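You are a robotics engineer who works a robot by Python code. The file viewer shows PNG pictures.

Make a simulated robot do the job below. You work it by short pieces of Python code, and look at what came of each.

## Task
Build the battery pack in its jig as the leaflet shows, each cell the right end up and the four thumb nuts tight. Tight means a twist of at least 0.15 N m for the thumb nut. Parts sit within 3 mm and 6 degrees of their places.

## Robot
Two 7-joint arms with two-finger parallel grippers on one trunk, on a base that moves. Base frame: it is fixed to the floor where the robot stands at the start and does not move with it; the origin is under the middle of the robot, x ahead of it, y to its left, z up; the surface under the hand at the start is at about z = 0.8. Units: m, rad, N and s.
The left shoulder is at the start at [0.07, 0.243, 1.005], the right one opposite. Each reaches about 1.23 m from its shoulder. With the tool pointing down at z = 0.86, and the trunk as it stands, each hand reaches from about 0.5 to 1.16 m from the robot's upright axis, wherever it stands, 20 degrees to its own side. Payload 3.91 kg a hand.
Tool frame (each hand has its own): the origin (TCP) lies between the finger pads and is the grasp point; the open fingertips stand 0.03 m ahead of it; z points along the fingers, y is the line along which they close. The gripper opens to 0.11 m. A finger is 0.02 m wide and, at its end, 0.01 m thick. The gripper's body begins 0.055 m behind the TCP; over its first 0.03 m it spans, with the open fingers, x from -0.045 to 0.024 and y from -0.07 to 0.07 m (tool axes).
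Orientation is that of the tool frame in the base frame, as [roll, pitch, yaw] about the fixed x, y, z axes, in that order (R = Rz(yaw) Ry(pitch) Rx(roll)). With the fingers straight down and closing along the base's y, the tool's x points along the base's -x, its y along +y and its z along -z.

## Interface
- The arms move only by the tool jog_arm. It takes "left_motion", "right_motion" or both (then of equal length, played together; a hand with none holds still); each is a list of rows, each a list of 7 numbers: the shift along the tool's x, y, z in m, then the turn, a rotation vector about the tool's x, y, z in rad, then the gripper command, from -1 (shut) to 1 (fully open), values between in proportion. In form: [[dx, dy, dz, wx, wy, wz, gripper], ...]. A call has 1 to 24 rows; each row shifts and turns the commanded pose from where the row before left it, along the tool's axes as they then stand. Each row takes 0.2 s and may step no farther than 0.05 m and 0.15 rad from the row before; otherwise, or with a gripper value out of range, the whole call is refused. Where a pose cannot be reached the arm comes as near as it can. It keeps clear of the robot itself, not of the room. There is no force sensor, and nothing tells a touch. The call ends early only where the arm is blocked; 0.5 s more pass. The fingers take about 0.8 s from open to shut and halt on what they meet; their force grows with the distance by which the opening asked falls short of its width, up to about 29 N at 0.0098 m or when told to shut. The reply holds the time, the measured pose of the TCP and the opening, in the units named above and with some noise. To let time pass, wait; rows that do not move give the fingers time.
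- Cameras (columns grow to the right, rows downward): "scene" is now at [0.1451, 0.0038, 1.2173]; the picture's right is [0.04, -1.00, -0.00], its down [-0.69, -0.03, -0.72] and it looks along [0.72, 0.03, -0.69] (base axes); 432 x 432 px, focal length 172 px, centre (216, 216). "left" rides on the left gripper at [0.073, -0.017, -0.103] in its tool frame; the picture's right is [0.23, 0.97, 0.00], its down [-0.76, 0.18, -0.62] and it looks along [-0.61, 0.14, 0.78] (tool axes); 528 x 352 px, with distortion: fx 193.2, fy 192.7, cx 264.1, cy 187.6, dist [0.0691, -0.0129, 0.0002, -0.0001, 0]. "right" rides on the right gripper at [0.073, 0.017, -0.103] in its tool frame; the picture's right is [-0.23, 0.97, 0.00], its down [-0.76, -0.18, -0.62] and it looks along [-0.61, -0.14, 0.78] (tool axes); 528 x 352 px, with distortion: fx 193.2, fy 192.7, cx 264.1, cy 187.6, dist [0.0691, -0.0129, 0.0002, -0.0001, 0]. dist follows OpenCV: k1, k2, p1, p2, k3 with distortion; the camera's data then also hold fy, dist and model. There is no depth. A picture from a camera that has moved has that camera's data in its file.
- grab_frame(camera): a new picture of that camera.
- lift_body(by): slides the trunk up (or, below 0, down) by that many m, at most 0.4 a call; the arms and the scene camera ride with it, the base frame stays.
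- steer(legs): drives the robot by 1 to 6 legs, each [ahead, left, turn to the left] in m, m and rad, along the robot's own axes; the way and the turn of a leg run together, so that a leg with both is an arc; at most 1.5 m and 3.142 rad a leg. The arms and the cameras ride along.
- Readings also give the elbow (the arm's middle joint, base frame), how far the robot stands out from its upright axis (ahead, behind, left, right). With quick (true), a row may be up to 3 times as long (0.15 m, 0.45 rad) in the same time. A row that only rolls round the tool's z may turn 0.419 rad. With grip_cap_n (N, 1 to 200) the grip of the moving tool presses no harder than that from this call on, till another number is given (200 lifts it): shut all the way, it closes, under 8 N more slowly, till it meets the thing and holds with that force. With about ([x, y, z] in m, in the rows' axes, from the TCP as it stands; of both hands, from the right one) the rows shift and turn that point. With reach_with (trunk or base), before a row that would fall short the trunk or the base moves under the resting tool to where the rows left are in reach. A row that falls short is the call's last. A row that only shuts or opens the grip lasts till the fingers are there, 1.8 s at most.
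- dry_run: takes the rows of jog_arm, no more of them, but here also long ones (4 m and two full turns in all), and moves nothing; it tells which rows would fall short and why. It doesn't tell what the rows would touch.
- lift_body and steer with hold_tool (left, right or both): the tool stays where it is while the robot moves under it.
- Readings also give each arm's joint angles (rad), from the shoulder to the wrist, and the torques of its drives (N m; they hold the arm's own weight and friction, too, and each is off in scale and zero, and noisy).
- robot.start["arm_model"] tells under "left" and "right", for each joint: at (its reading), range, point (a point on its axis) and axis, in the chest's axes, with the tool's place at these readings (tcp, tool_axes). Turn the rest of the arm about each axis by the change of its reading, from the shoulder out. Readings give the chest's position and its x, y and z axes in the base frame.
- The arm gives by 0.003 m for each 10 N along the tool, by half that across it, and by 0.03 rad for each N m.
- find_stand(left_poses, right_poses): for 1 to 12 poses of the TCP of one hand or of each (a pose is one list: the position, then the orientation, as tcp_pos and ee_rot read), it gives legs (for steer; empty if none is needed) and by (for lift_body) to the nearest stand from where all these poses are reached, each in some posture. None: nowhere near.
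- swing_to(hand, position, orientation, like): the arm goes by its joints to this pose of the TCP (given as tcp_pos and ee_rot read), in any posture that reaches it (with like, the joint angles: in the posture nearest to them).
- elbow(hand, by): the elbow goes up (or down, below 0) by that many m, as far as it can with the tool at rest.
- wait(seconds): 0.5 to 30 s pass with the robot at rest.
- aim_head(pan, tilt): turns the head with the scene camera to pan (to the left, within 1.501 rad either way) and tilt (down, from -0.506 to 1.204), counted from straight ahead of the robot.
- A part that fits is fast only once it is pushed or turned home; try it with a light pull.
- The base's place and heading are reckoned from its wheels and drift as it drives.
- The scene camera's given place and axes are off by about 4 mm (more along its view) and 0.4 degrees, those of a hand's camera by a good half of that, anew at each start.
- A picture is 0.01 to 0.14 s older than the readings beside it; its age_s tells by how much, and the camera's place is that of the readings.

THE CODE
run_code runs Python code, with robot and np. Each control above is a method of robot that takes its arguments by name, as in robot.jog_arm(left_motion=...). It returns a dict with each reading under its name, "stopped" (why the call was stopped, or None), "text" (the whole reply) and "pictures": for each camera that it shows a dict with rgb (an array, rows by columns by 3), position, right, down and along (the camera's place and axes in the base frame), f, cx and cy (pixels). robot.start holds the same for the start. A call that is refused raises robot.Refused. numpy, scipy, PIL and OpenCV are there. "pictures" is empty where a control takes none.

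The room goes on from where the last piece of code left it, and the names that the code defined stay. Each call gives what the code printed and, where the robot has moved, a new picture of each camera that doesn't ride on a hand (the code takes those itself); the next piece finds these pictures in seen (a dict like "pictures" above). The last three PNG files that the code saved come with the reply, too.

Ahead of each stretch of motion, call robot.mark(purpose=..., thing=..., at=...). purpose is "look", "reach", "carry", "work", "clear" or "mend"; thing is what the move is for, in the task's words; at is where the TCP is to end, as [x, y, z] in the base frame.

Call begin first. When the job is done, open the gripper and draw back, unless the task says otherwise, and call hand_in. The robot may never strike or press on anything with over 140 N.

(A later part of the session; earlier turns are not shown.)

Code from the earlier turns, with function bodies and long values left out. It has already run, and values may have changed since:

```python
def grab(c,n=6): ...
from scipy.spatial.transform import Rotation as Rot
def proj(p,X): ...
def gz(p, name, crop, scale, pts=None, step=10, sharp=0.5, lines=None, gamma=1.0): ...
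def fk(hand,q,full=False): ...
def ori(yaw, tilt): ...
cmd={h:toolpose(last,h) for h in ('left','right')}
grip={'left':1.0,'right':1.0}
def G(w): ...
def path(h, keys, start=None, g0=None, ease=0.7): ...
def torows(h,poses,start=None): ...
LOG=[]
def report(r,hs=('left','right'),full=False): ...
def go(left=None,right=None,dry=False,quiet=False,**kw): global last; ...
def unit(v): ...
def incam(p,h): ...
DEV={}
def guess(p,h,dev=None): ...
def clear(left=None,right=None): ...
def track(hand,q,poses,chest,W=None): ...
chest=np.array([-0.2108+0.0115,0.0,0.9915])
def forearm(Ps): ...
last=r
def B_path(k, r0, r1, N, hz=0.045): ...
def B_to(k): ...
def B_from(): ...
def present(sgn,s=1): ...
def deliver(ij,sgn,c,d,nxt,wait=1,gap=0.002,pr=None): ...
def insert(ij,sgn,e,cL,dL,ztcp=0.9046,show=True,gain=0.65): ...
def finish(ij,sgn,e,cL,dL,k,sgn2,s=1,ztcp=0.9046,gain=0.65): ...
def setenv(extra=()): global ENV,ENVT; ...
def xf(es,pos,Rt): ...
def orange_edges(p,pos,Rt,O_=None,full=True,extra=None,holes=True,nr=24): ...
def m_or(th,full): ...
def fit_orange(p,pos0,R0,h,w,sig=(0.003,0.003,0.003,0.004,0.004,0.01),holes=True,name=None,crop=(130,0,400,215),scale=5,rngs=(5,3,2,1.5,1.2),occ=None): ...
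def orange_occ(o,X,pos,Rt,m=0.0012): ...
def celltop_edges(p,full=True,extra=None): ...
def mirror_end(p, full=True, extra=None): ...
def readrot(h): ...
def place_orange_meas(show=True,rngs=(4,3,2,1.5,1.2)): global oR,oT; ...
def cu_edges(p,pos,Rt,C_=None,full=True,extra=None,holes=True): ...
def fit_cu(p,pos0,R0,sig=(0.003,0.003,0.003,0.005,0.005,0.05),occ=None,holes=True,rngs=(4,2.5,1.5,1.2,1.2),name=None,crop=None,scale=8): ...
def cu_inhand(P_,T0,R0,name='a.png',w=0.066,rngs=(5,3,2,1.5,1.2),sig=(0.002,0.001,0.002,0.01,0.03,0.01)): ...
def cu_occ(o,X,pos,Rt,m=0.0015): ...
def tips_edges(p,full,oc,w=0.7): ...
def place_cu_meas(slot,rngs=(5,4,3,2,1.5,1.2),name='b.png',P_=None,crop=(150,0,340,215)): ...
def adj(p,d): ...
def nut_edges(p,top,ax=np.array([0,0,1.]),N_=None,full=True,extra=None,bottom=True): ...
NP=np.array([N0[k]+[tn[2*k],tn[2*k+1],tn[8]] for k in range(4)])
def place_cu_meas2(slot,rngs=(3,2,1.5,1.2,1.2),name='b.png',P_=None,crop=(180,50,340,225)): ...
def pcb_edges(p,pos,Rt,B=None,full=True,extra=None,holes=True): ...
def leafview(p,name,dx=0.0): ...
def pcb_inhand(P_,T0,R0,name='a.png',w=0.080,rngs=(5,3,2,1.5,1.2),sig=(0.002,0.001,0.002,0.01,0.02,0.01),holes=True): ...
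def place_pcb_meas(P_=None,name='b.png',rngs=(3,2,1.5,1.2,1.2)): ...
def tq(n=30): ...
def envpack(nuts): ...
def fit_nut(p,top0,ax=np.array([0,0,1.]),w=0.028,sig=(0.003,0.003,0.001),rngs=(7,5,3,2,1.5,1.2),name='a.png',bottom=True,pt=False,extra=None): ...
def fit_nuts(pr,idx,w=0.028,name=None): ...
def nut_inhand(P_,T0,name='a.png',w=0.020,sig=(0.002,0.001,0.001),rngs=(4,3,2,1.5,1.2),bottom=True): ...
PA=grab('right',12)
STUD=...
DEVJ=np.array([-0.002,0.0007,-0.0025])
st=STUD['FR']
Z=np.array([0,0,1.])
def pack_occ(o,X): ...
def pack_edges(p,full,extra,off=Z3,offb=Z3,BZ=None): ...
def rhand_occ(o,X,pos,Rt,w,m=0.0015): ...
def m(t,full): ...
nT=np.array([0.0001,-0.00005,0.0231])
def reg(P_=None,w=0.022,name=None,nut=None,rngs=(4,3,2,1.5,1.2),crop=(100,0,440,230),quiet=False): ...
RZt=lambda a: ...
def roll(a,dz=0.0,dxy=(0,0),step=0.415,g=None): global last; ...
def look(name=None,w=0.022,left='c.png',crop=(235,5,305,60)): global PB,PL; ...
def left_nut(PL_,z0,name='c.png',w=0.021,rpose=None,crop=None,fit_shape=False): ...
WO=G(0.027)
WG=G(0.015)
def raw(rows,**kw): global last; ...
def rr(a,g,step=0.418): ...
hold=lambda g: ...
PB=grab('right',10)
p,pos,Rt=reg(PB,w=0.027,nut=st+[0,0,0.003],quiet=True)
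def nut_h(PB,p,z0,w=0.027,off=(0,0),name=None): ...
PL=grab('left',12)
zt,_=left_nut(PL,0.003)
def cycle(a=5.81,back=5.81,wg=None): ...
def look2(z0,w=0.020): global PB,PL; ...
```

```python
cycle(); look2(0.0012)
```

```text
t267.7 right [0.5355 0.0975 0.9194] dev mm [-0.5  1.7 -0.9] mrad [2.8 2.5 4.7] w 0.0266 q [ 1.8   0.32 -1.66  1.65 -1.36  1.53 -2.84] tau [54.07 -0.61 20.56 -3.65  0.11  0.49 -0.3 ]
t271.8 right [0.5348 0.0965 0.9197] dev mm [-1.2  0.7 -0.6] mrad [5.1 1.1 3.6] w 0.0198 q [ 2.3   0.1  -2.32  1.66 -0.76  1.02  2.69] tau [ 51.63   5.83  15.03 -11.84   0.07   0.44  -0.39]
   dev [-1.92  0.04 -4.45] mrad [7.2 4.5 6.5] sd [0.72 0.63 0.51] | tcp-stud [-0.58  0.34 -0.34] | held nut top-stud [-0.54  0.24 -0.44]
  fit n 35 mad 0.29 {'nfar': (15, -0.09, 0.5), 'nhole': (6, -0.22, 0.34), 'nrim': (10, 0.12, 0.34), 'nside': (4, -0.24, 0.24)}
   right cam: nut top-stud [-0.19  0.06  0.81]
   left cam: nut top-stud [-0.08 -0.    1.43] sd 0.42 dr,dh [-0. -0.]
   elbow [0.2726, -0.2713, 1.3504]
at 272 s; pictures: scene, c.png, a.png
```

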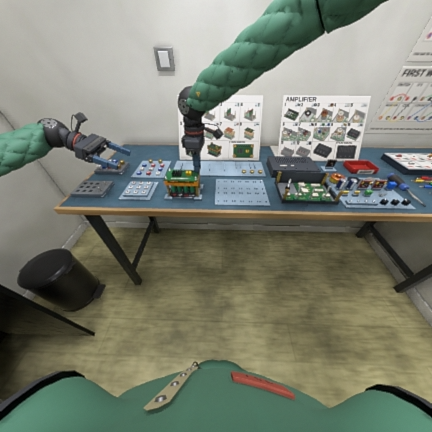

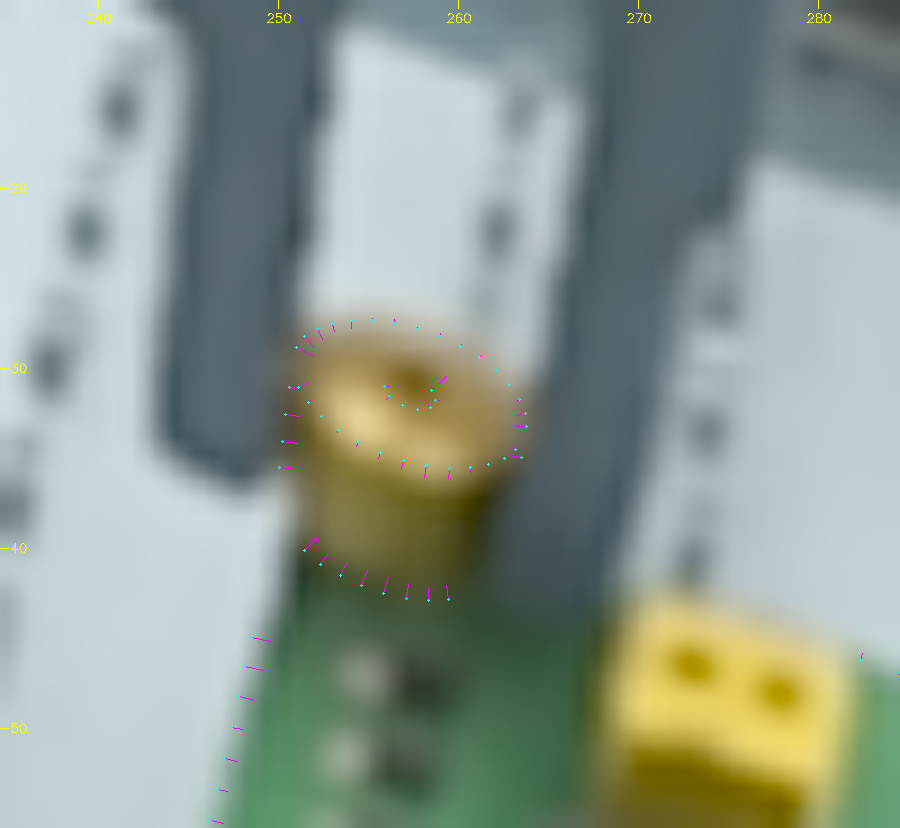

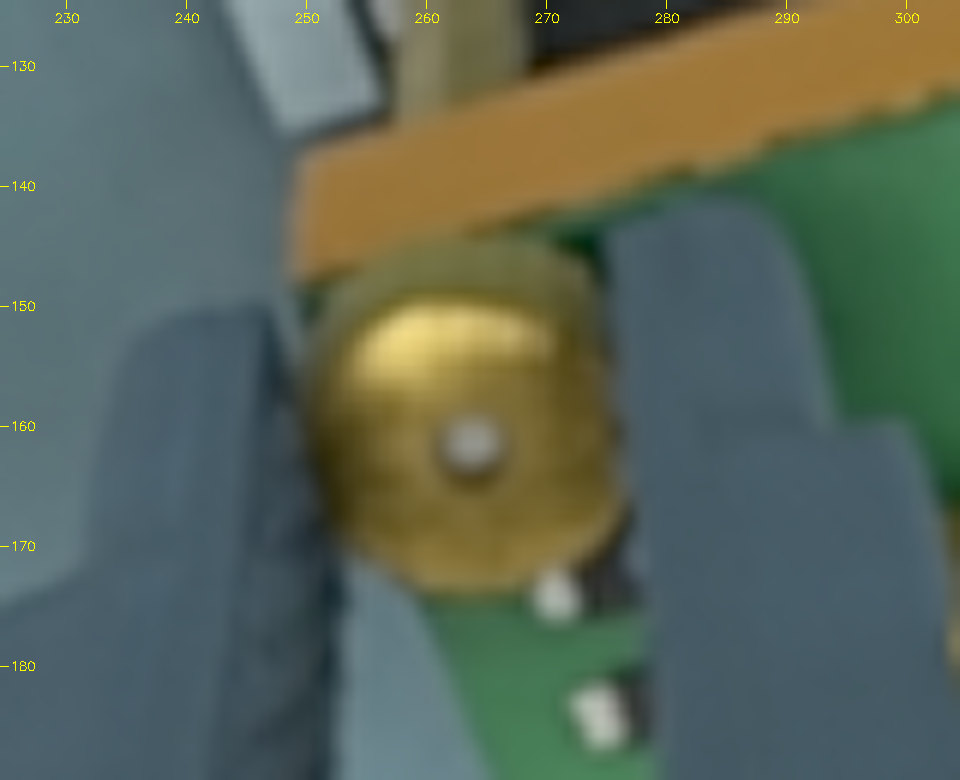

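```python
T7=lambda:last['right_joint torques'][6]+0.30
def stroke_parts(parts,wg=None,first_close=True,lim=0.13):
    wg=WG if wg is None else wg; tot=0
    for i,a in enumerate(parts):
        raw((hold(wg) if i==0 and first_close else [])+rr(a,wg)); tot+=a
        if abs(T7())>lim: print('   twist felt',round(T7(),2),'after',round(tot,2)); break
    return tot
raw(hold(WO)+rr(-5.81,WO))
tot=stroke_parts([2.905,2.905]); look2(0.0005)
```

```text
t276.1 right [0.5368 0.0973 0.9191] dev mm [ 0.8  1.5 -1.2] mrad [ 0.6  2.7 -1.3] w 0.0267 q [ 1.8   0.32 -1.66  1.65 -1.36  1.53 -2.83] tau [54.1   0.57 20.89 -2.9   0.05  0.39 -0.27]
t278.6 right [0.5351 0.0963 0.9187] dev mm [-0.9  0.5 -1.6] mrad [-0.5 -1.5 -0.4] w 0.02 q [ 1.99  0.28 -1.9   1.65 -1.19  1.34  0.02] tau [53.15 -0.54 20.76 -6.11  0.26 -0.2  -0.22]
t280.7 right [0.5351 0.0987 0.9187] dev mm [-0.9  2.9 -1.6] mrad [ 7.  -0.1 -7.4] w 0.0203 q [ 2.29  0.1  -2.31  1.65 -0.77  1.02  2.7 ] tau [ 50.47   6.72  11.61 -10.71  -0.16   1.07  -0.41]
   dev [-2.07  1.69 -3.17] mrad [5.5 1.2 0.8] sd [0.69 0.52 0.45] | tcp-stud [-0.65  1.96  0.94] | held nut top-stud [-0.61  1.85  0.84]
  fit n 37 mad 0.45 {'nfar': (16, 0.01, 0.64), 'nhole': (7, -0.42, 0.42), 'nrim': (11, 0.04, 0.33), 'nside': (3, -0.78, 0.78)}
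   right cam: nut top-stud [-0.25  0.1   1.24]
   left cam: nut top-stud [-0.06 -0.    1.12] sd 0.43 dr,dh [-0. -0.]
   elbow [0.2733, -0.2733, 1.3486]
at 281 s; pictures: scene, c.png, a.png
```

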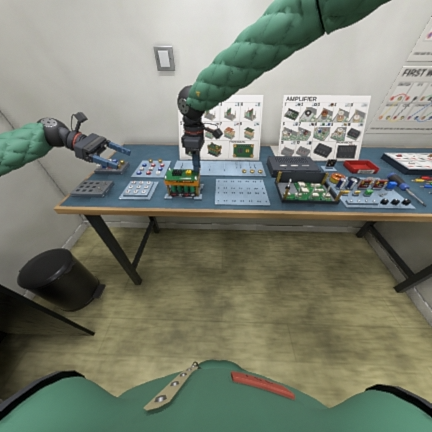

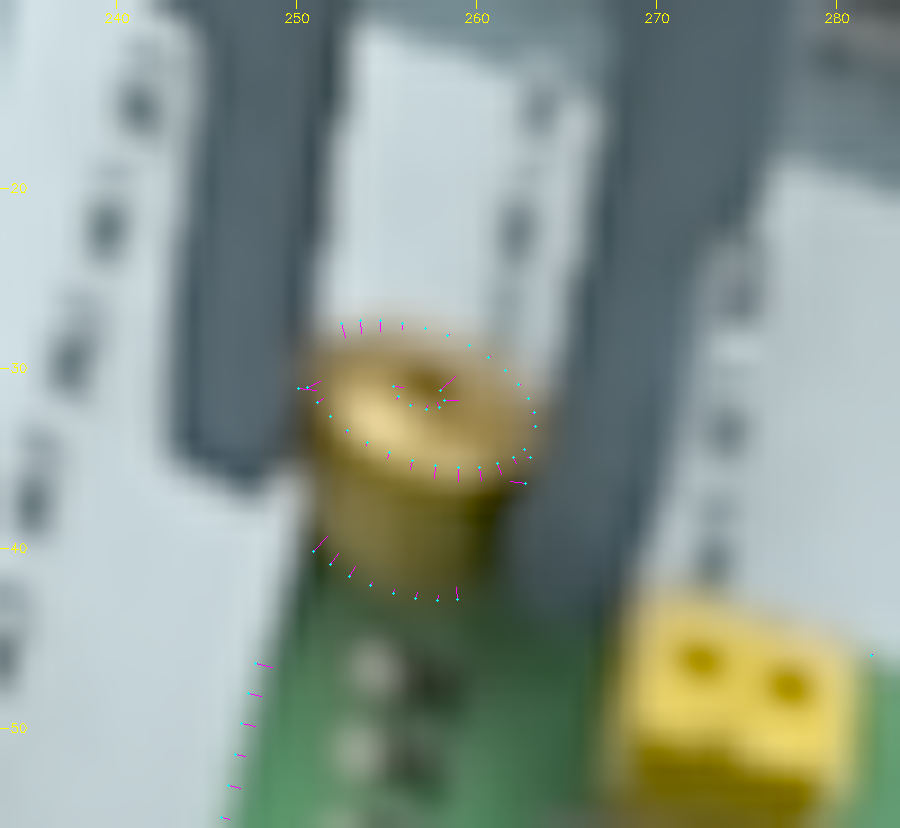

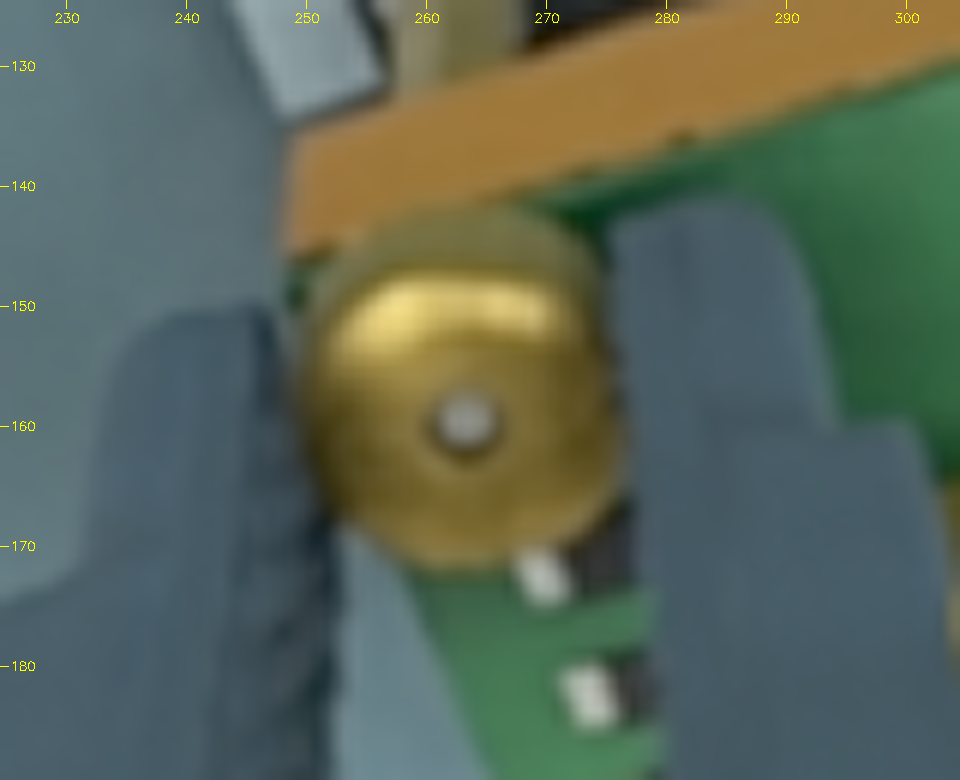

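```python
PBprev=PB
raw([[0,0,0,0,0,0.04,WG]]*3)
PB=grab('right',10); p,pos,Rt=reg(PB,w=0.02,nut=st+[0,0,0.001],quiet=True)
print([ (l[1]['time_s'],l[1]['right_joint torques'][6],l[1]['right_joint angles'][6]) for l in LOG[-22:]])
```

```text
t281.5 right [0.5339 0.097  0.9175] dev mm [-2.1  1.2 -2.8] mrad [ 7.  -0.9  5.6] w 0.0201 q [ 2.3   0.09 -2.33  1.65 -0.75  1.01  2.79] tau [ 49.89   7.05  11.45 -10.65  -0.13   0.96  -0.4 ]
   dev [-2.4   0.51 -3.18] mrad [ 5.2 -2.4 12.2] sd [0.68 0.53 0.47] | tcp-stud [-0.9   0.77  0.93] | held nut top-stud [-0.87  0.66  0.83]
[(232.7, -0.26, -0.309), (233.3, -0.28, -0.305), (236.3, -0.29, -1.602), (237.3, -0.26, -1.602), (237.9, -0.35, -1.597), (241.0, -0.27, -2.677), (241.8, -0.29, -2.864), (242.8, -0.31, -2.862), (244.0, -0.25, -2.862), (244.6, -0.33, -2.862), (246.3, -0.32, -0.483), (248.3, -0.36, 2.421), (252.1, -0.21, -2.841), (256.0, -0.26, 2.609), (259.7, -0.27, -2.843), (263.6, -0.28, 2.669), (267.7, -0.3, -2.836), (271.8, -0.39, 2.686), (276.1, -0.27, -2.833), (278.6, -0.22, 0.016), (280.7, -0.41, 2.702), (281.5, -0.4, 2.793)]
at 281 s; pictures: scene
```

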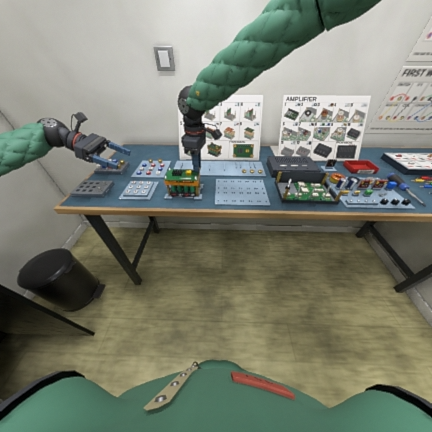

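```python
q=np.array(last['right_joint angles']); xx,Rr,Ps,As=fk('right',q,True)
print('axes',np.round(As,2)); tip=xx+Rr@[0,0,0.026]
J=np.vstack([np.cross(As,tip-Ps).T,As.T]); print(np.round(J,3))
for l in LOG[-14:]: print(l[1]['time_s'],np.round(l[1]['right_joint angles'],2),l[1]['right_joint torques'],l[1]['right_grip_width'])
print(robot.start['text'][:2500])
```

```text
axes [[ 0.   -1.   -0.  ]
 [ 0.68  0.   -0.74]
 [ 0.73 -0.09  0.67]
 [-0.44  0.69  0.58]
 [ 0.45  0.73 -0.52]
 [-0.85  0.53 -0.01]
 [ 0.02  0.01 -1.  ]]
[[ 0.103  0.251 -0.22  -0.519 -0.156 -0.114  0.   ]
 [-0.    -0.427  0.53  -0.05   0.096 -0.184  0.   ]
 [ 0.675  0.23   0.312 -0.339 -0.002 -0.004  0.   ]
 [ 0.     0.676  0.733 -0.443  0.454 -0.851  0.018]
 [-1.     0.    -0.093  0.687  0.726  0.526  0.012]
 [-0.    -0.737  0.673  0.577 -0.516 -0.009 -1.   ]]
244.0 [ 1.91  0.3  -1.8   1.65 -1.26  1.42 -2.86] [54.55, 1.02, 20.96, -5.19, 0.08, 0.46, -0.25] 0.021
244.6 [ 1.91  0.3  -1.8   1.65 -1.26  1.42 -2.86] [49.18, -0.17, 17.54, -4.49, 0.07, 0.45, -0.33] 0.021
246.3 [ 2.13  0.22 -2.09  1.65 -1.01  1.19 -0.48] [48.13, 1.92, 14.36, -7.45, -0.1, 0.33, -0.32] 0.0198
248.3 [ 2.45 -0.08 -2.56  1.66 -0.39  0.87  2.42] [43.22, 9.38, 6.99, -10.12, 0.48, 1.25, -0.36] 0.0198
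252.1 [ 1.82  0.32 -1.68  1.65 -1.35  1.51 -2.84] [55.16, 0.53, 20.94, -3.35, 0.13, 0.54, -0.21] 0.0271
256.0 [ 2.35  0.04 -2.4   1.65 -0.65  0.96  2.61] [48.39, 6.59, 11.34, -11.16, 0.16, 0.44, -0.26] 0.02
259.7 [ 1.81  0.32 -1.67  1.65 -1.35  1.52 -2.84] [54.57, 0.31, 20.42, -3.36, 0.19, 0.47, -0.27] 0.0268
263.6 [ 2.31  0.08 -2.34  1.65 -0.74  1.    2.67] [50.12, 5.24, 14.24, -11.27, 0.28, -0.15, -0.28] 0.0196
267.7 [ 1.8   0.32 -1.66  1.65 -1.36  1.53 -2.84] [54.07, -0.61, 20.56, -3.65, 0.11, 0.49, -0.3] 0.0266
271.8 [ 2.3   0.1  -2.32  1.66 -0.76  1.02  2.69] [51.63, 5.83, 15.03, -11.84, 0.07, 0.44, -0.39] 0.0198
276.1 [ 1.8   0.32 -1.66  1.65 -1.36  1.53 -2.83] [54.1, 0.57, 20.89, -2.9, 0.05, 0.39, -0.27] 0.0267
278.6 [ 1.99  0.28 -1.9   1.65 -1.19  1.34  0.02] [53.15, -0.54, 20.76, -6.11, 0.26, -0.2, -0.22] 0.02
280.7 [ 2.29  0.1  -2.31  1.65 -0.77  1.02  2.7 ] [50.47, 6.72, 11.61, -10.71, -0.16, 1.07, -0.41] 0.0203
281.5 [ 2.3   0.09 -2.33  1.65 -0.75  1.01  2.79] [49.89, 7.05, 11.45, -10.65, -0.13, 0.96, -0.4] 0.0201
time_s: 0.0
left_tcp_pos: [0.7041, 0.2434, 1.0628]
left_ee_rot: [3.141, -0.001, -3.142]
left_grip_width: 0.1099
left_joint angles: [1.62, 0.841, -1.126, 1.881, 1.756, -2.012, 1.089]
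left_joint torques: [37.92, -1.88, 17.44, -3.79, 0.03, -0.12, 0.05]
left_elbow: [0.4526, 0.6226, 1.0407]
right_tcp_pos: [0.6651, -0.1855, 1.1154]
right_ee_rot: [-3.141, -0.001, -3.141]
right_grip_width: 0.1099
right_joint angles: [1.738, 0.773, -1.164, 1.911, -1.265, 2.012, -1.911]
right_joint torques: [44.6, -3.54, 18.15, -3.72, 0.18, 0.45, -0.31]
right_elbow: [0.4728, -0.5977, 1.0867]
trunk travel left (down, up): [-0.45, 0.49]
robot x, y, heading: [-0.0012, -0.0007, 0.002]
stands out: [0.767, 0.27, 0.718, 0.688]
chest position: [0.0093, -0.0, 1.0048]
chest axes: [[1.0, 0.0, -0.0096], [0.0, 1.0, -0.0003], [0.0096, 0.0003, 1.0]]
head pan, tilt: [0.042, 0.757]
at 281 s; pictures: none, as the robot has not moved
```

```python
raw(hold(-1))
raw([[0,0,0,0,0,0.04,-1]]*3)
PBprev=PB
PB=grab('right',10); p,pos,Rt=reg(PB,w=0.02,nut=st+[0,0,0.001],quiet=True)
gz(PB,'a.png',(225,125,305,190),12,gamma=0.7)
```

```text
t282.0 right [0.5339 0.097  0.9175] dev mm [-2.1  1.2 -2.8] mrad [7.2 0.1 3.6] w 0.0194 q [ 2.3   0.09 -2.33  1.65 -0.75  1.01  2.79] tau [ 49.13   6.68  13.41 -11.29   0.12   0.47  -0.39]
t283.0 right [0.534  0.097  0.9175] dev mm [-2.   1.2 -2.8] mrad [ 7.2  2.4 11.6] w 0.0196 q [ 2.32  0.08 -2.35  1.65 -0.72  1.    2.89] tau [ 49.42   6.08  12.39 -11.31   0.27   0.39  -0.12]
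   dev [-2.42  0.42 -3.26] mrad [ 6.  -2.1 13.3] sd [0.67 0.59 0.58] | tcp-stud [-0.93  0.69  0.85] | held nut top-stud [-0.91  0.58  0.75]
at 283 s; pictures: scene, a.png
```

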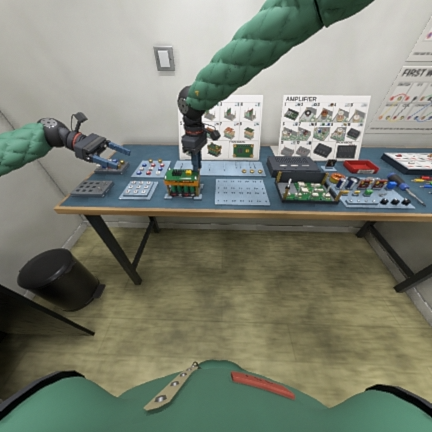

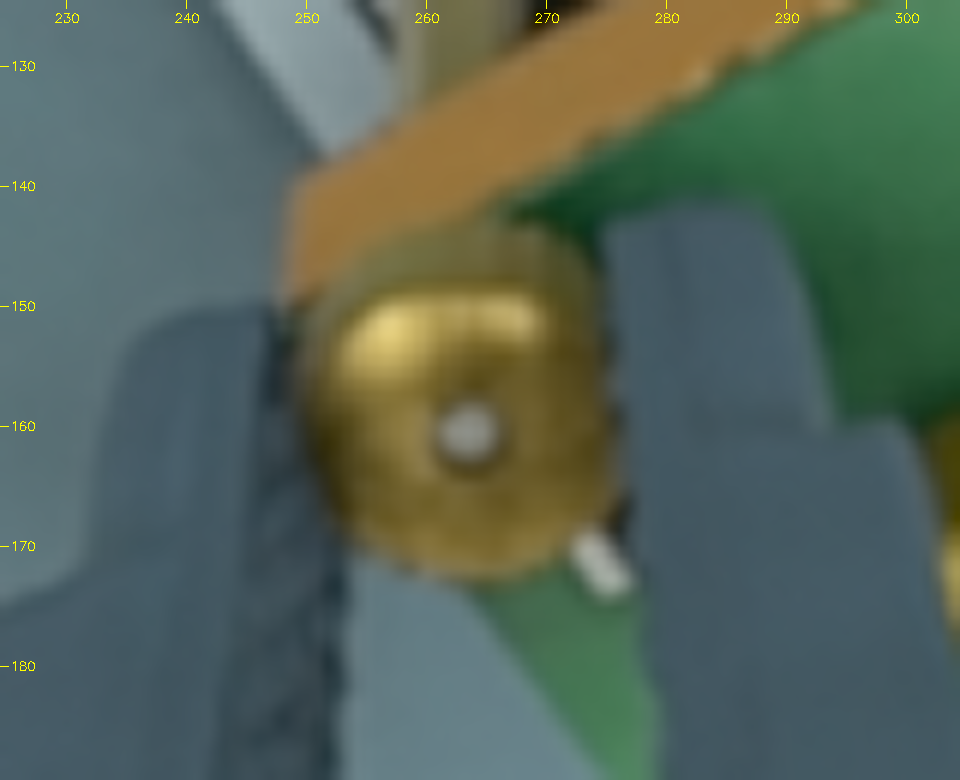

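```python
raw(hold(WO)); raw(rr(-1.25,WO))
raw(hold(-1)+[[0,0,0,0,0,0.075,-1]]*2)
print('T',round(T7(),2))
for i in range(3):
    if T7()>0.3: break
    raw([[0,0,0,0,0,0.075,-1]]*2); print('T',round(T7(),2))
```

```text
t283.8 right [0.5342 0.0971 0.918 ] dev mm [-1.8  1.3 -2.3] mrad [3.7 1.5 0.6] w 0.0262 q [ 2.32  0.08 -2.35  1.65 -0.72  1.    2.9 ] tau [ 48.02   5.31  11.92 -10.77   0.17   0.52  -0.28]
t285.0 right [0.5334 0.0971 0.9177] dev mm [-2.6  1.3 -2.6] mrad [ 1.  -4.6  3.6] w 0.0262 q [ 2.17  0.2  -2.13  1.65 -0.98  1.16  1.81] tau [50.33  3.81 15.86 -9.19  0.19  0.54 -0.33]
t286.1 right [0.534  0.0962 0.9189] dev mm [-2.   0.4 -1.4] mrad [ 1.1 -1.1  9.6] w 0.0208 q [ 2.18  0.19 -2.15  1.65 -0.96  1.14  1.94] tau [51.21  3.39 15.9  -9.15  0.28  0.65 -0.24]
T 0.06
t286.9 right [0.5339 0.0967 0.919 ] dev mm [-2.1  0.9 -1.3] mrad [0.9 3.8 2.6] w 0.0199 q [ 2.2   0.18 -2.18  1.65 -0.93  1.13  2.08] tau [52.08  3.74 16.67 -9.18  0.07  0.5  -0.42]
T -0.12
t288.3 right [0.5342 0.0961 0.9188] dev mm [-1.8  0.3 -1.5] mrad [ 0.3 -2.8  1.6] w 0.0193 q [ 2.22  0.16 -2.21  1.65 -0.9   1.1   2.21] tau [ 55.08   4.99  17.08 -11.16  -0.13   0.45  -0.26]
T 0.04
t289.1 right [0.5341 0.0959 0.9191] dev mm [-1.9  0.1 -1.2] mrad [7.8 2.  8.6] w 0.0198 q [ 2.24  0.15 -2.23  1.66 -0.87  1.08  2.34] tau [ 55.22   6.02  16.87 -11.83   0.16   0.47  -0.13]
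T 0.17
at 289 s; pictures: scene
```

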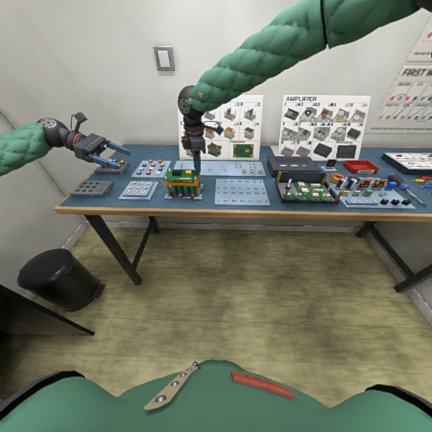

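```python
PB=grab('right',12); pt=incam(PB,'right'); w=0.0198
L=[]
for s in (1,-1):
    for x in (0.01,-0.01):
        L.append(proj(pt,np.array([[x,s*w/2,0.003],[x,s*w/2,0.03],[x,s*(w/2+0.01),0.03],[x,s*(w/2+0.01),0.003]])))
    L.append(proj(pt,np.array([[0.01,s*w/2,0.018],[0.01,s*(w/2+0.01),0.018],[-0.01,s*(w/2+0.01),0.018]])))
gz(PB,'a.png',(220,130,310,190),15,gamma=0.55,lines=L)
PL=grab('left',14); zl,pl_=left_nut(PL,0.001,name=None)
p,pos,Rt=reg(PB,w=0.02,nut=st+[0,0,0.001],quiet=True)
L=[]
for s in (1,-1):
    for x in (0.01,-0.01):
        L.append(proj(pl_,pos+np.array([[x,s*w/2,0.003],[x,s*w/2,0.03],[x,s*(w/2+0.01),0.03],[x,s*(w/2+0.01),0.003]])@Rt.T))
gz(PL,'b.png',(235,5,285,55),22,gamma=0.6,lines=L)
print(np.degrees(Rot.from_matrix(cmd['right'][1]@ori(0,0).T).as_rotvec()))
```

```text
left cam: nut top-stud [-0.22 -0.    1.19] sd 0.43 dr,dh [ 0. -0.]
   dev [-2.86  0.36 -3.13] mrad [2.7 1.8 6.2] sd [0.9  0.72 0.59] | tcp-stud [-1.47  0.56  0.99] | held nut top-stud [-1.39  0.49  0.88]
[  0.       0.     108.0619]
at 289 s; pictures: a.png, b.png
```

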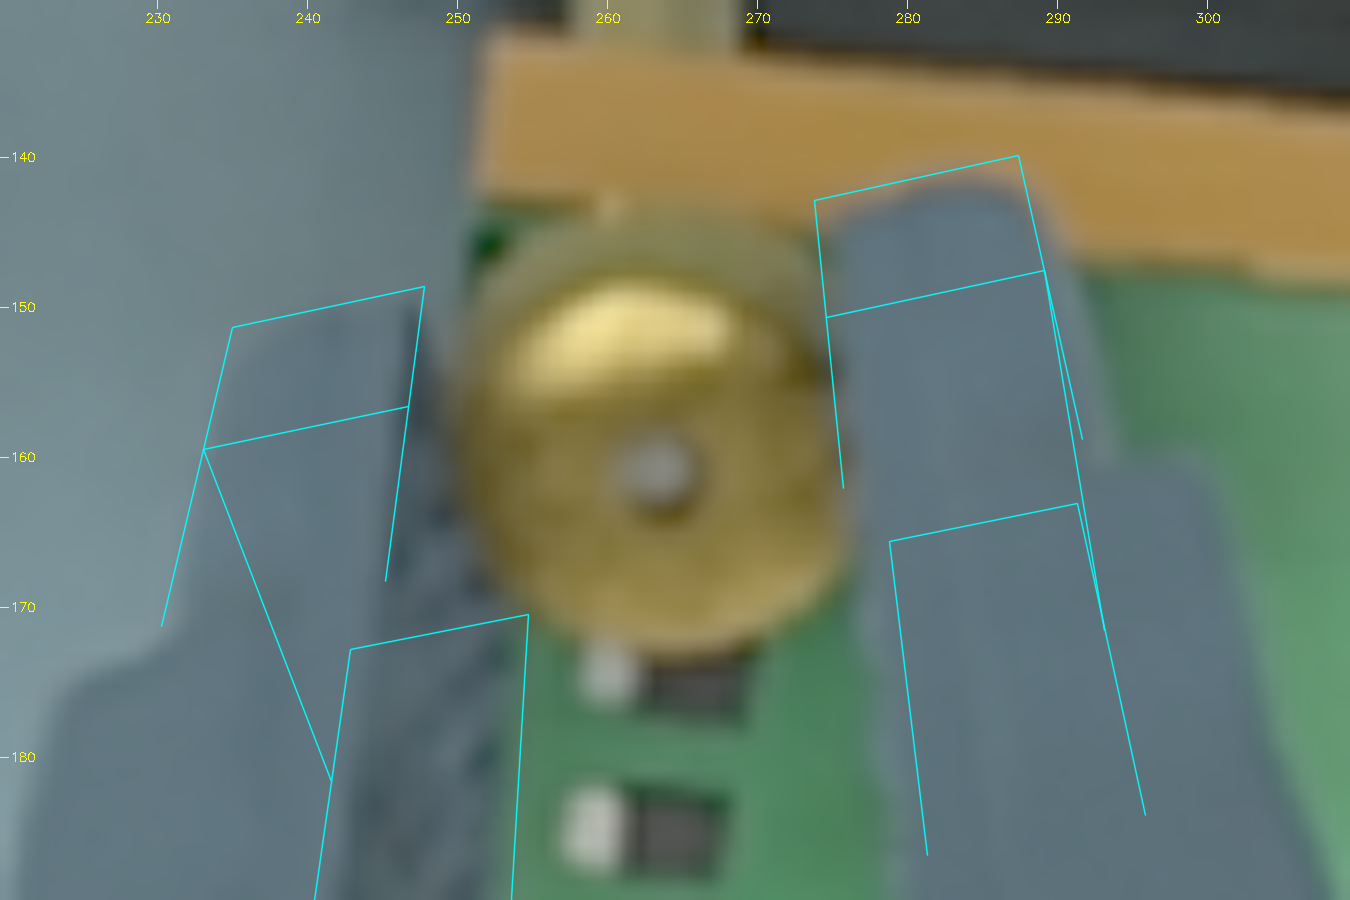

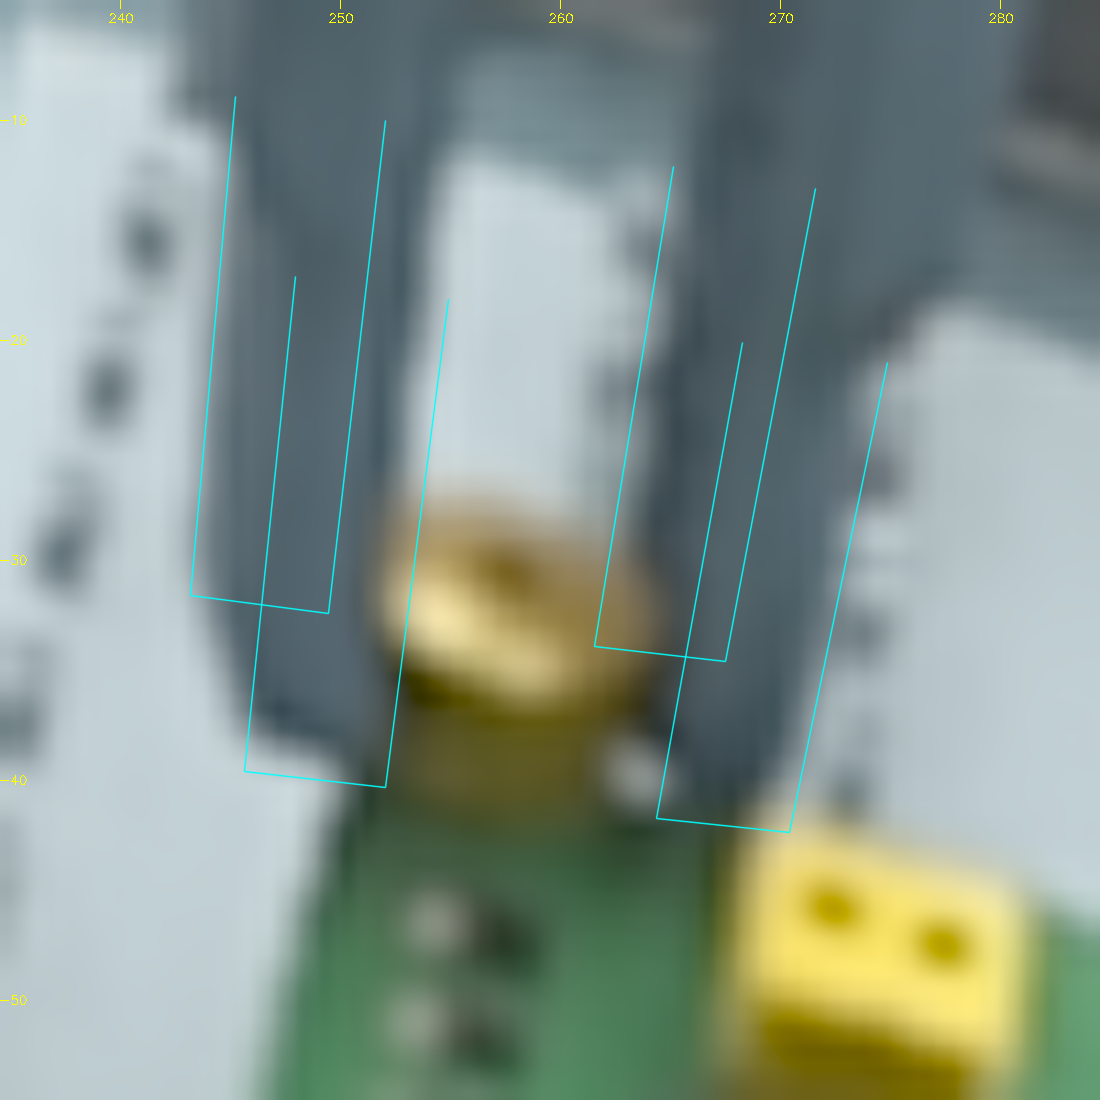

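```python
done_nuts=[STUD['FR']+[0,0,0.001]]
YAW=108.06-360
DEVN=np.array([-0.004,-0.001,-0.004])
def yawpath(keys,y0,y1,n0,n1):
    pl=path('right',[(n,p_,None,g_) for n,p_,g_ in keys]);N=len(pl);n=N-n0-n1
    t=np.clip((np.arange(1,N+1)-n0)/n,0,1);s=0.4*(3*t**2-2*t**3)+0.6*t
    return [(x,ori(y0+(y1-y0)*f,0),g_) for (x,_,g_),f in zip(pl,s)]
def check(pl,show=True):
    tr=track('right',last['right_joint angles'],pl,chest);a=np.array(torows('right',pl))
    print('forearm',round(min(forearm(t[1]) for t in tr),3),'q',np.round(tr[-1][0],2),'elbow',np.round(tr[-1][1][3],3),'steps',np.linalg.norm(a[:,:3],axis=1).max().round(3),np.linalg.norm(a[:,3:6],axis=1).max().round(3))
    if show: clear(None,pl)
    return tr
def to_nut(k,yaw=-90):
    gn=NP[k]+[0,0,0.0228]-DEVN; pre=gn+[0,0,0.011]; s0=cmd['right'][0]; u=unit((pre-s0)*[1,1,0]); D=np.linalg.norm((pre-s0)[:2]); n=int(np.ceil((D-0.03)/0.036))
    keys=[(2,s0+[0,0,0.026],None),(1,s0+u*0.012+[0,0,0.036],G(0.028)),(n,pre-u*0.012+[0,0,0.04],None),(3,pre,None)]
    return yawpath(keys,YAW,yaw,2,1),gn
envpack([n for n in NP[2:]]+done_nuts)
pl,gn=to_nut(1); grip0=grip['right']; pl=[(x,R_,G(0.028)) for x,R_,g_ in pl]; check(pl)
robot.mark(purpose='clear',thing='thumb nut',at=(cmd['right'][0]+[0,0,0.03]).tolist())
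raw(hold(G(0.028)))
robot.mark(purpose='reach',thing='second thumb nut',at=gn.tolist())
go(right=pl,quick=True); YAW=-90; DEV['right']=DEVN.copy()
PN=grab('right',12); pr=guess(PN,'right'); pos,Rt=fit_nuts(pr,[1,2,3],name='a.png')
PL=grab('left',12); gz(PL,'c.png',(220,10,320,120),10)
```

```text
forearm 0.213 q [ 1.87  0.5  -1.95  1.49 -1.28  1.38 -0.66] elbow [ 0.333 -0.473  1.128] steps 0.045 0.376
 Lbody [238 238 238 238 238 238 238 238 238 238 238 238]
 Lfing [153 153 153 153 153 153 153 153 153 153 153 153]
 Rbody [ 88 103 113 108 100  93 112 126 110 103  99  90]
 Rfing [ 6 19 29 30 51 87 80 67 50 39 24 14]
   L-R [193 196 198 213 244 289 325 358 383 369 365 367]
t290.5 right [0.5342 0.0979 0.9191] dev mm [-1.8  2.1 -1.2] mrad [5.8 1.5 6.6] w 0.0276 q [ 2.23  0.15 -2.23  1.65 -0.87  1.08  2.34] tau [49.65  3.62 15.1  -9.06  0.12  0.38 -0.28]
t293.3 right [ 0.6613 -0.1049  0.852 ] dev mm [-0.7  1.1 -0.5] mrad [4.  4.6 5.2] w 0.0276 q [ 1.88  0.5  -1.96  1.5  -1.28  1.35 -0.66] tau [56.24 -3.91 20.14 -4.65  0.1   0.34 -0.29]
  fit n 117 mad 0.16 {'nbot': (27, 0.1, 0.14), 'nfar': (34, 0.09, 0.17), 'nhole': (20, -0.03, 0.09), 'nrim': (20, 0.14, 0.21), 'nside': (16, 0.24, 0.25)}
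   dev [-5.05 -1.76 -2.74] nut in tool [ 0.86  1.07 35.06] sd [0.67 0.58 0.77 3.57 3.91 4.26]
at 293 s; pictures: scene, a.png, c.png
```

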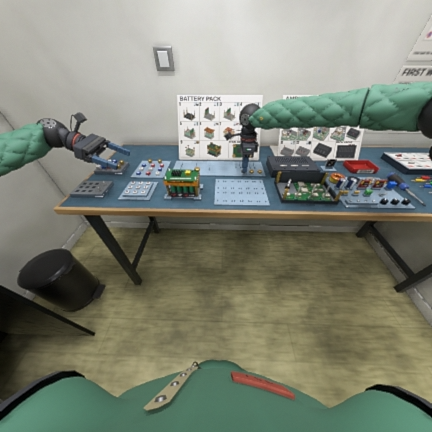

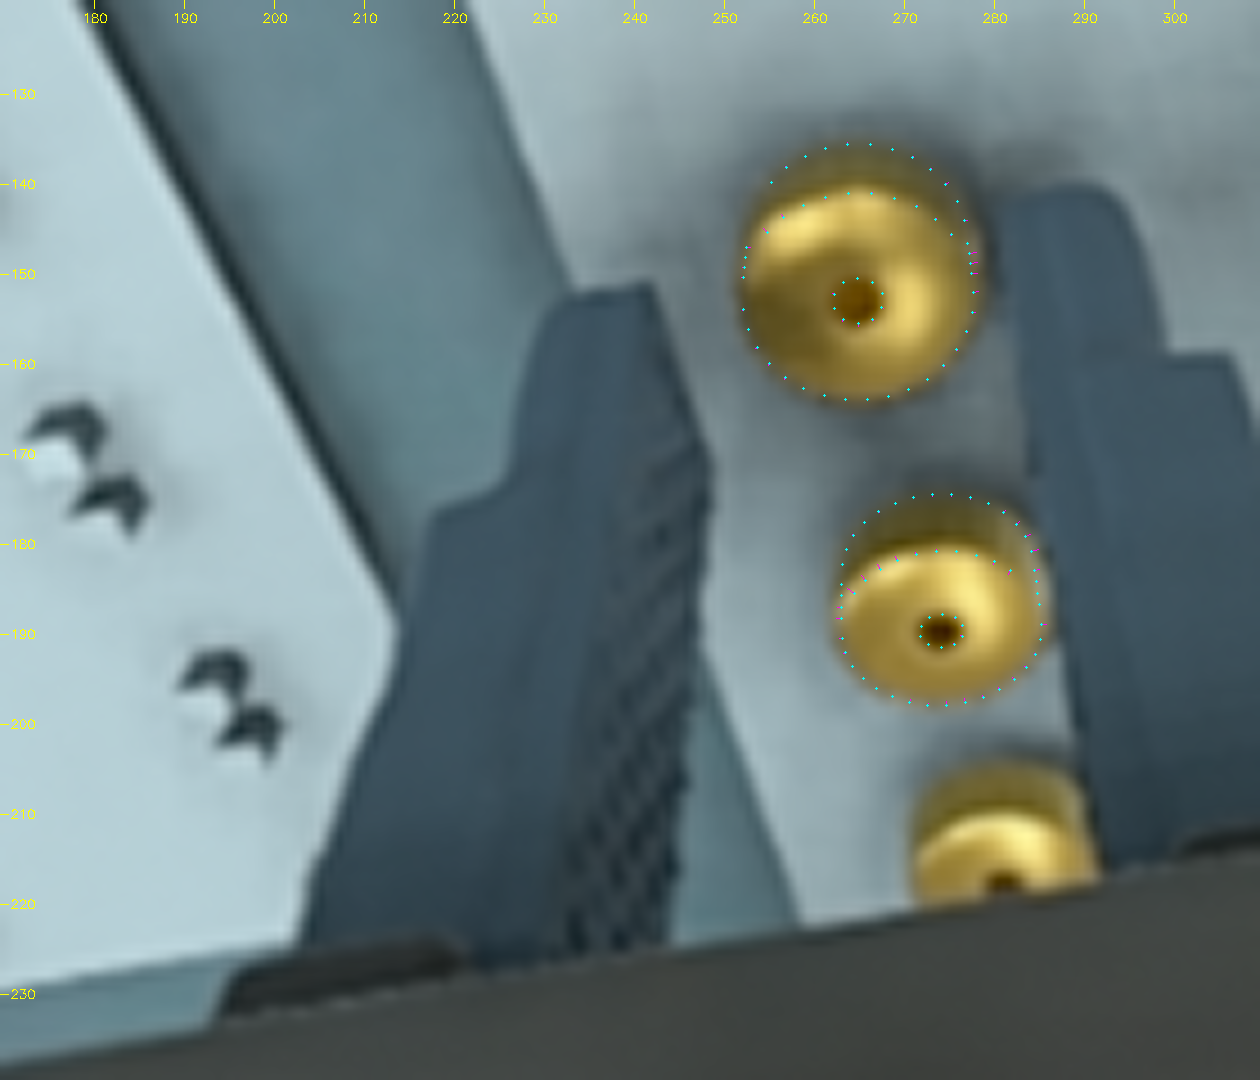

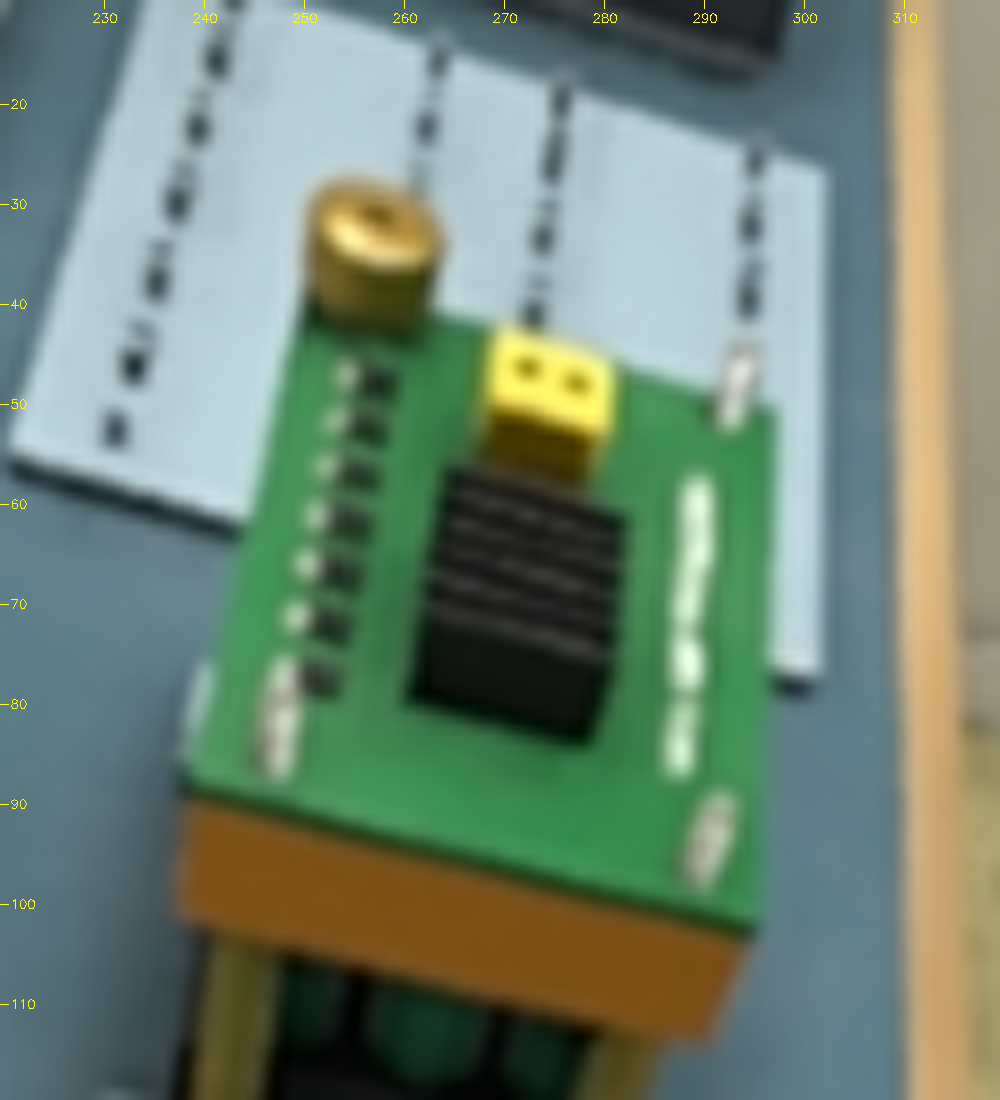

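```python
def pick_nut(k,pos,Rt):
    global nT,PA
    v=Rt.T@(NP[k]-pos); p0_,R0_=cmd['right']
    go(right=[(3,p0_+R0_@np.array([v[0]*0.75,v[1]*0.75,v[2]-0.0233]),None,None)],quiet=True)
    raw(hold(-1)); assert 0.018<last['right_grip_width']<0.0225
    PA=grab('right',12); T_=nut_inhand(PA,np.array([0,0,0.0233]),name=None)
    o=incam(PA,'right')['position']; u=(T_-o)/(T_[2]-o[2]); nT=T_-u*0.0004; print('   nT',nT*1000)
def to_stud(key,yaw,gap=0.003):
    global st
    st=STUD[key]; RS=ori(yaw,0); hov=st+[0,0,0.012+gap]-RS@nT-DEVJ; s0=cmd['right'][0]; u=unit((hov-s0)*[1,1,0]); D=np.linalg.norm((hov-s0)[:2]); n=int(np.ceil((D-0.05)/0.036))
    keys=[(2,s0+[0,0,0.028],None),(2,s0+u*0.04+[0,0,0.088],None),(n,hov-u*0.012+[0,0,0.02],None),(2,hov,None)]
    return yawpath(keys,YAW,yaw,1,1),hov
pick_nut(1,pos,Rt)
DEVJ=np.array([-0.0017,-0.0002,-0.003])
pl,hov=to_stud('NL',45); tr=check(pl); print(np.round([x[0] for x in pl],3))
```

```text
t294.7 right [ 0.6613 -0.1027  0.8384] dev mm [-1.5  2.6 -2.4] mrad [ 0.  -2.6  3.2] w 0.021 q [ 1.86  0.49 -1.96  1.5  -1.3   1.34 -0.65] tau [57.26 -2.4  20.29 -4.45  0.11  0.49 -0.32]
  fit n 48 mad 0.23 {'nbot': (11, 0.3, 0.3), 'nfar': (15, 0.04, 0.04), 'nhole': (10, -0.13, 0.18), 'nrim': (8, 0.05, 0.23), 'nside': (4, 0.14, 0.48)}
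   nut in tool [-1.1  -0.26 22.49] sd [0.53 0.19 0.84 0.09]
   nT [-0.8596 -0.2016 22.0886]
forearm 0.213 q [ 1.84  0.15 -1.65  1.62 -1.3   1.52 -2.47] elbow [ 0.382 -0.286  1.138] steps 0.041 0.217
 Lbody [238 238 238 238 238 238 238 238 238 238 238 238 238 238 238]
 Lfing [153 153 153 153 153 153 153 153 153 153 153 153 153 153 153]
 Rbody [ 88  94 121 148 136 128 107 101 102 104 106 107 108  98  88]
 Rfing [12 29 62 90 95 99 66 27 18 21 21 22 23 13  5]
   L-R [367 365 350 328 303 282 261 226 198 160 133 109  90  80  72]
[[ 0.663 -0.105  0.851]
 [ 0.663 -0.105  0.869]
 [ 0.655 -0.092  0.901]
 [ 0.642 -0.071  0.929]
 [ 0.626 -0.045  0.934]
 [ 0.608 -0.014  0.938]
 [ 0.588  0.019  0.941]
 [ 0.566  0.055  0.944]
 [ 0.545  0.09   0.947]
 [ 0.525  0.123  0.949]
 [ 0.507  0.152  0.951]
 [ 0.493  0.177  0.952]
 [ 0.482  0.195  0.953]
 [ 0.478  0.202  0.943]
 [ 0.476  0.205  0.933]]
at 295 s; pictures: scene
```

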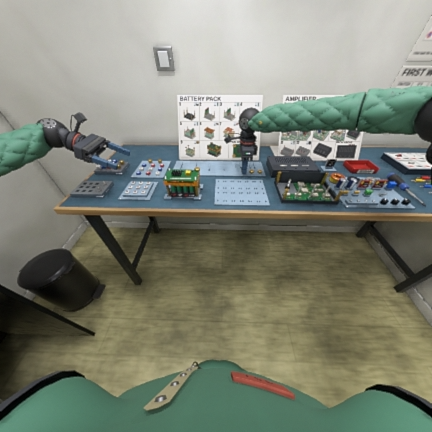

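```python
pl,hov=to_stud('NL',69); tr=check(pl,False); assert tr[-1][0][6]>-2.93
robot.mark(purpose='carry',thing='second thumb nut',at=(hov-[0,0,0.012]).tolist())
go(right=pl,quick=True); YAW=69; DEV['right']=DEVJ.copy()
PB=grab('right',12); p,pos,Rt=reg(PB,name='b.png'); _=nut_inhand(PB,nT,name=None)
PL=grab('left',14); zl,pl_=left_nut(PL,0.015); print([l for l in last['text'].split('\n') if 'joints allow' in l])
```

```text
forearm 0.213 q [ 1.82  0.15 -1.62  1.62 -1.32  1.55 -2.89] elbow [ 0.384 -0.287  1.127] steps 0.041 0.256
t298.2 right [0.4725 0.2053 0.9329] dev mm [-3.3  0.1 -0.4] mrad [2.4 0.8 2.3] w 0.021 q [ 1.82  0.15 -1.63  1.64 -1.33  1.52 -2.88] tau [51.83  2.35 20.79 -3.38  0.07  0.39 -0.28]
  fit n 79 mad 0.25 {'bx': (8, 0.58, 0.58), 'bx-1': (22, -0.03, 0.19), 'bx1': (23, 0.07, 0.1), 'by': (5, -0.43, 0.43), 'by-1': (7, -0.32, 0.32), 'screw': (9, -0.27, 0.55), 'stud': (5, 0.25, 0.25)}
   dev [-4.6   0.24 -2.14] mrad [0.9 0.5 5.9] sd [0.52 0.87 0.56] | tcp-stud [-3.41 -0.27 14.95] | held nut top-stud [-2.92  0.46 15.87]
  fit n 51 mad 0.25 {'nbot': (12, 0.37, 0.37), 'nfar': (15, -0.03, 0.1), 'nhole': (10, -0.08, 0.1), 'nrim': (10, 0.4, 0.45), 'nside': (4, 0.58, 0.58)}
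   nut in tool [-0.64 -0.28 21.87] sd [0.55 0.19 0.86 0.09]
   left cam: nut top-stud [-0.27  0.   18.32] sd 0.38 dr,dh [-0. -0.]
["right joints allow a turn about the tool's z of: [6.283, 0.0]"]
at 298 s; pictures: scene, b.png, c.png
```

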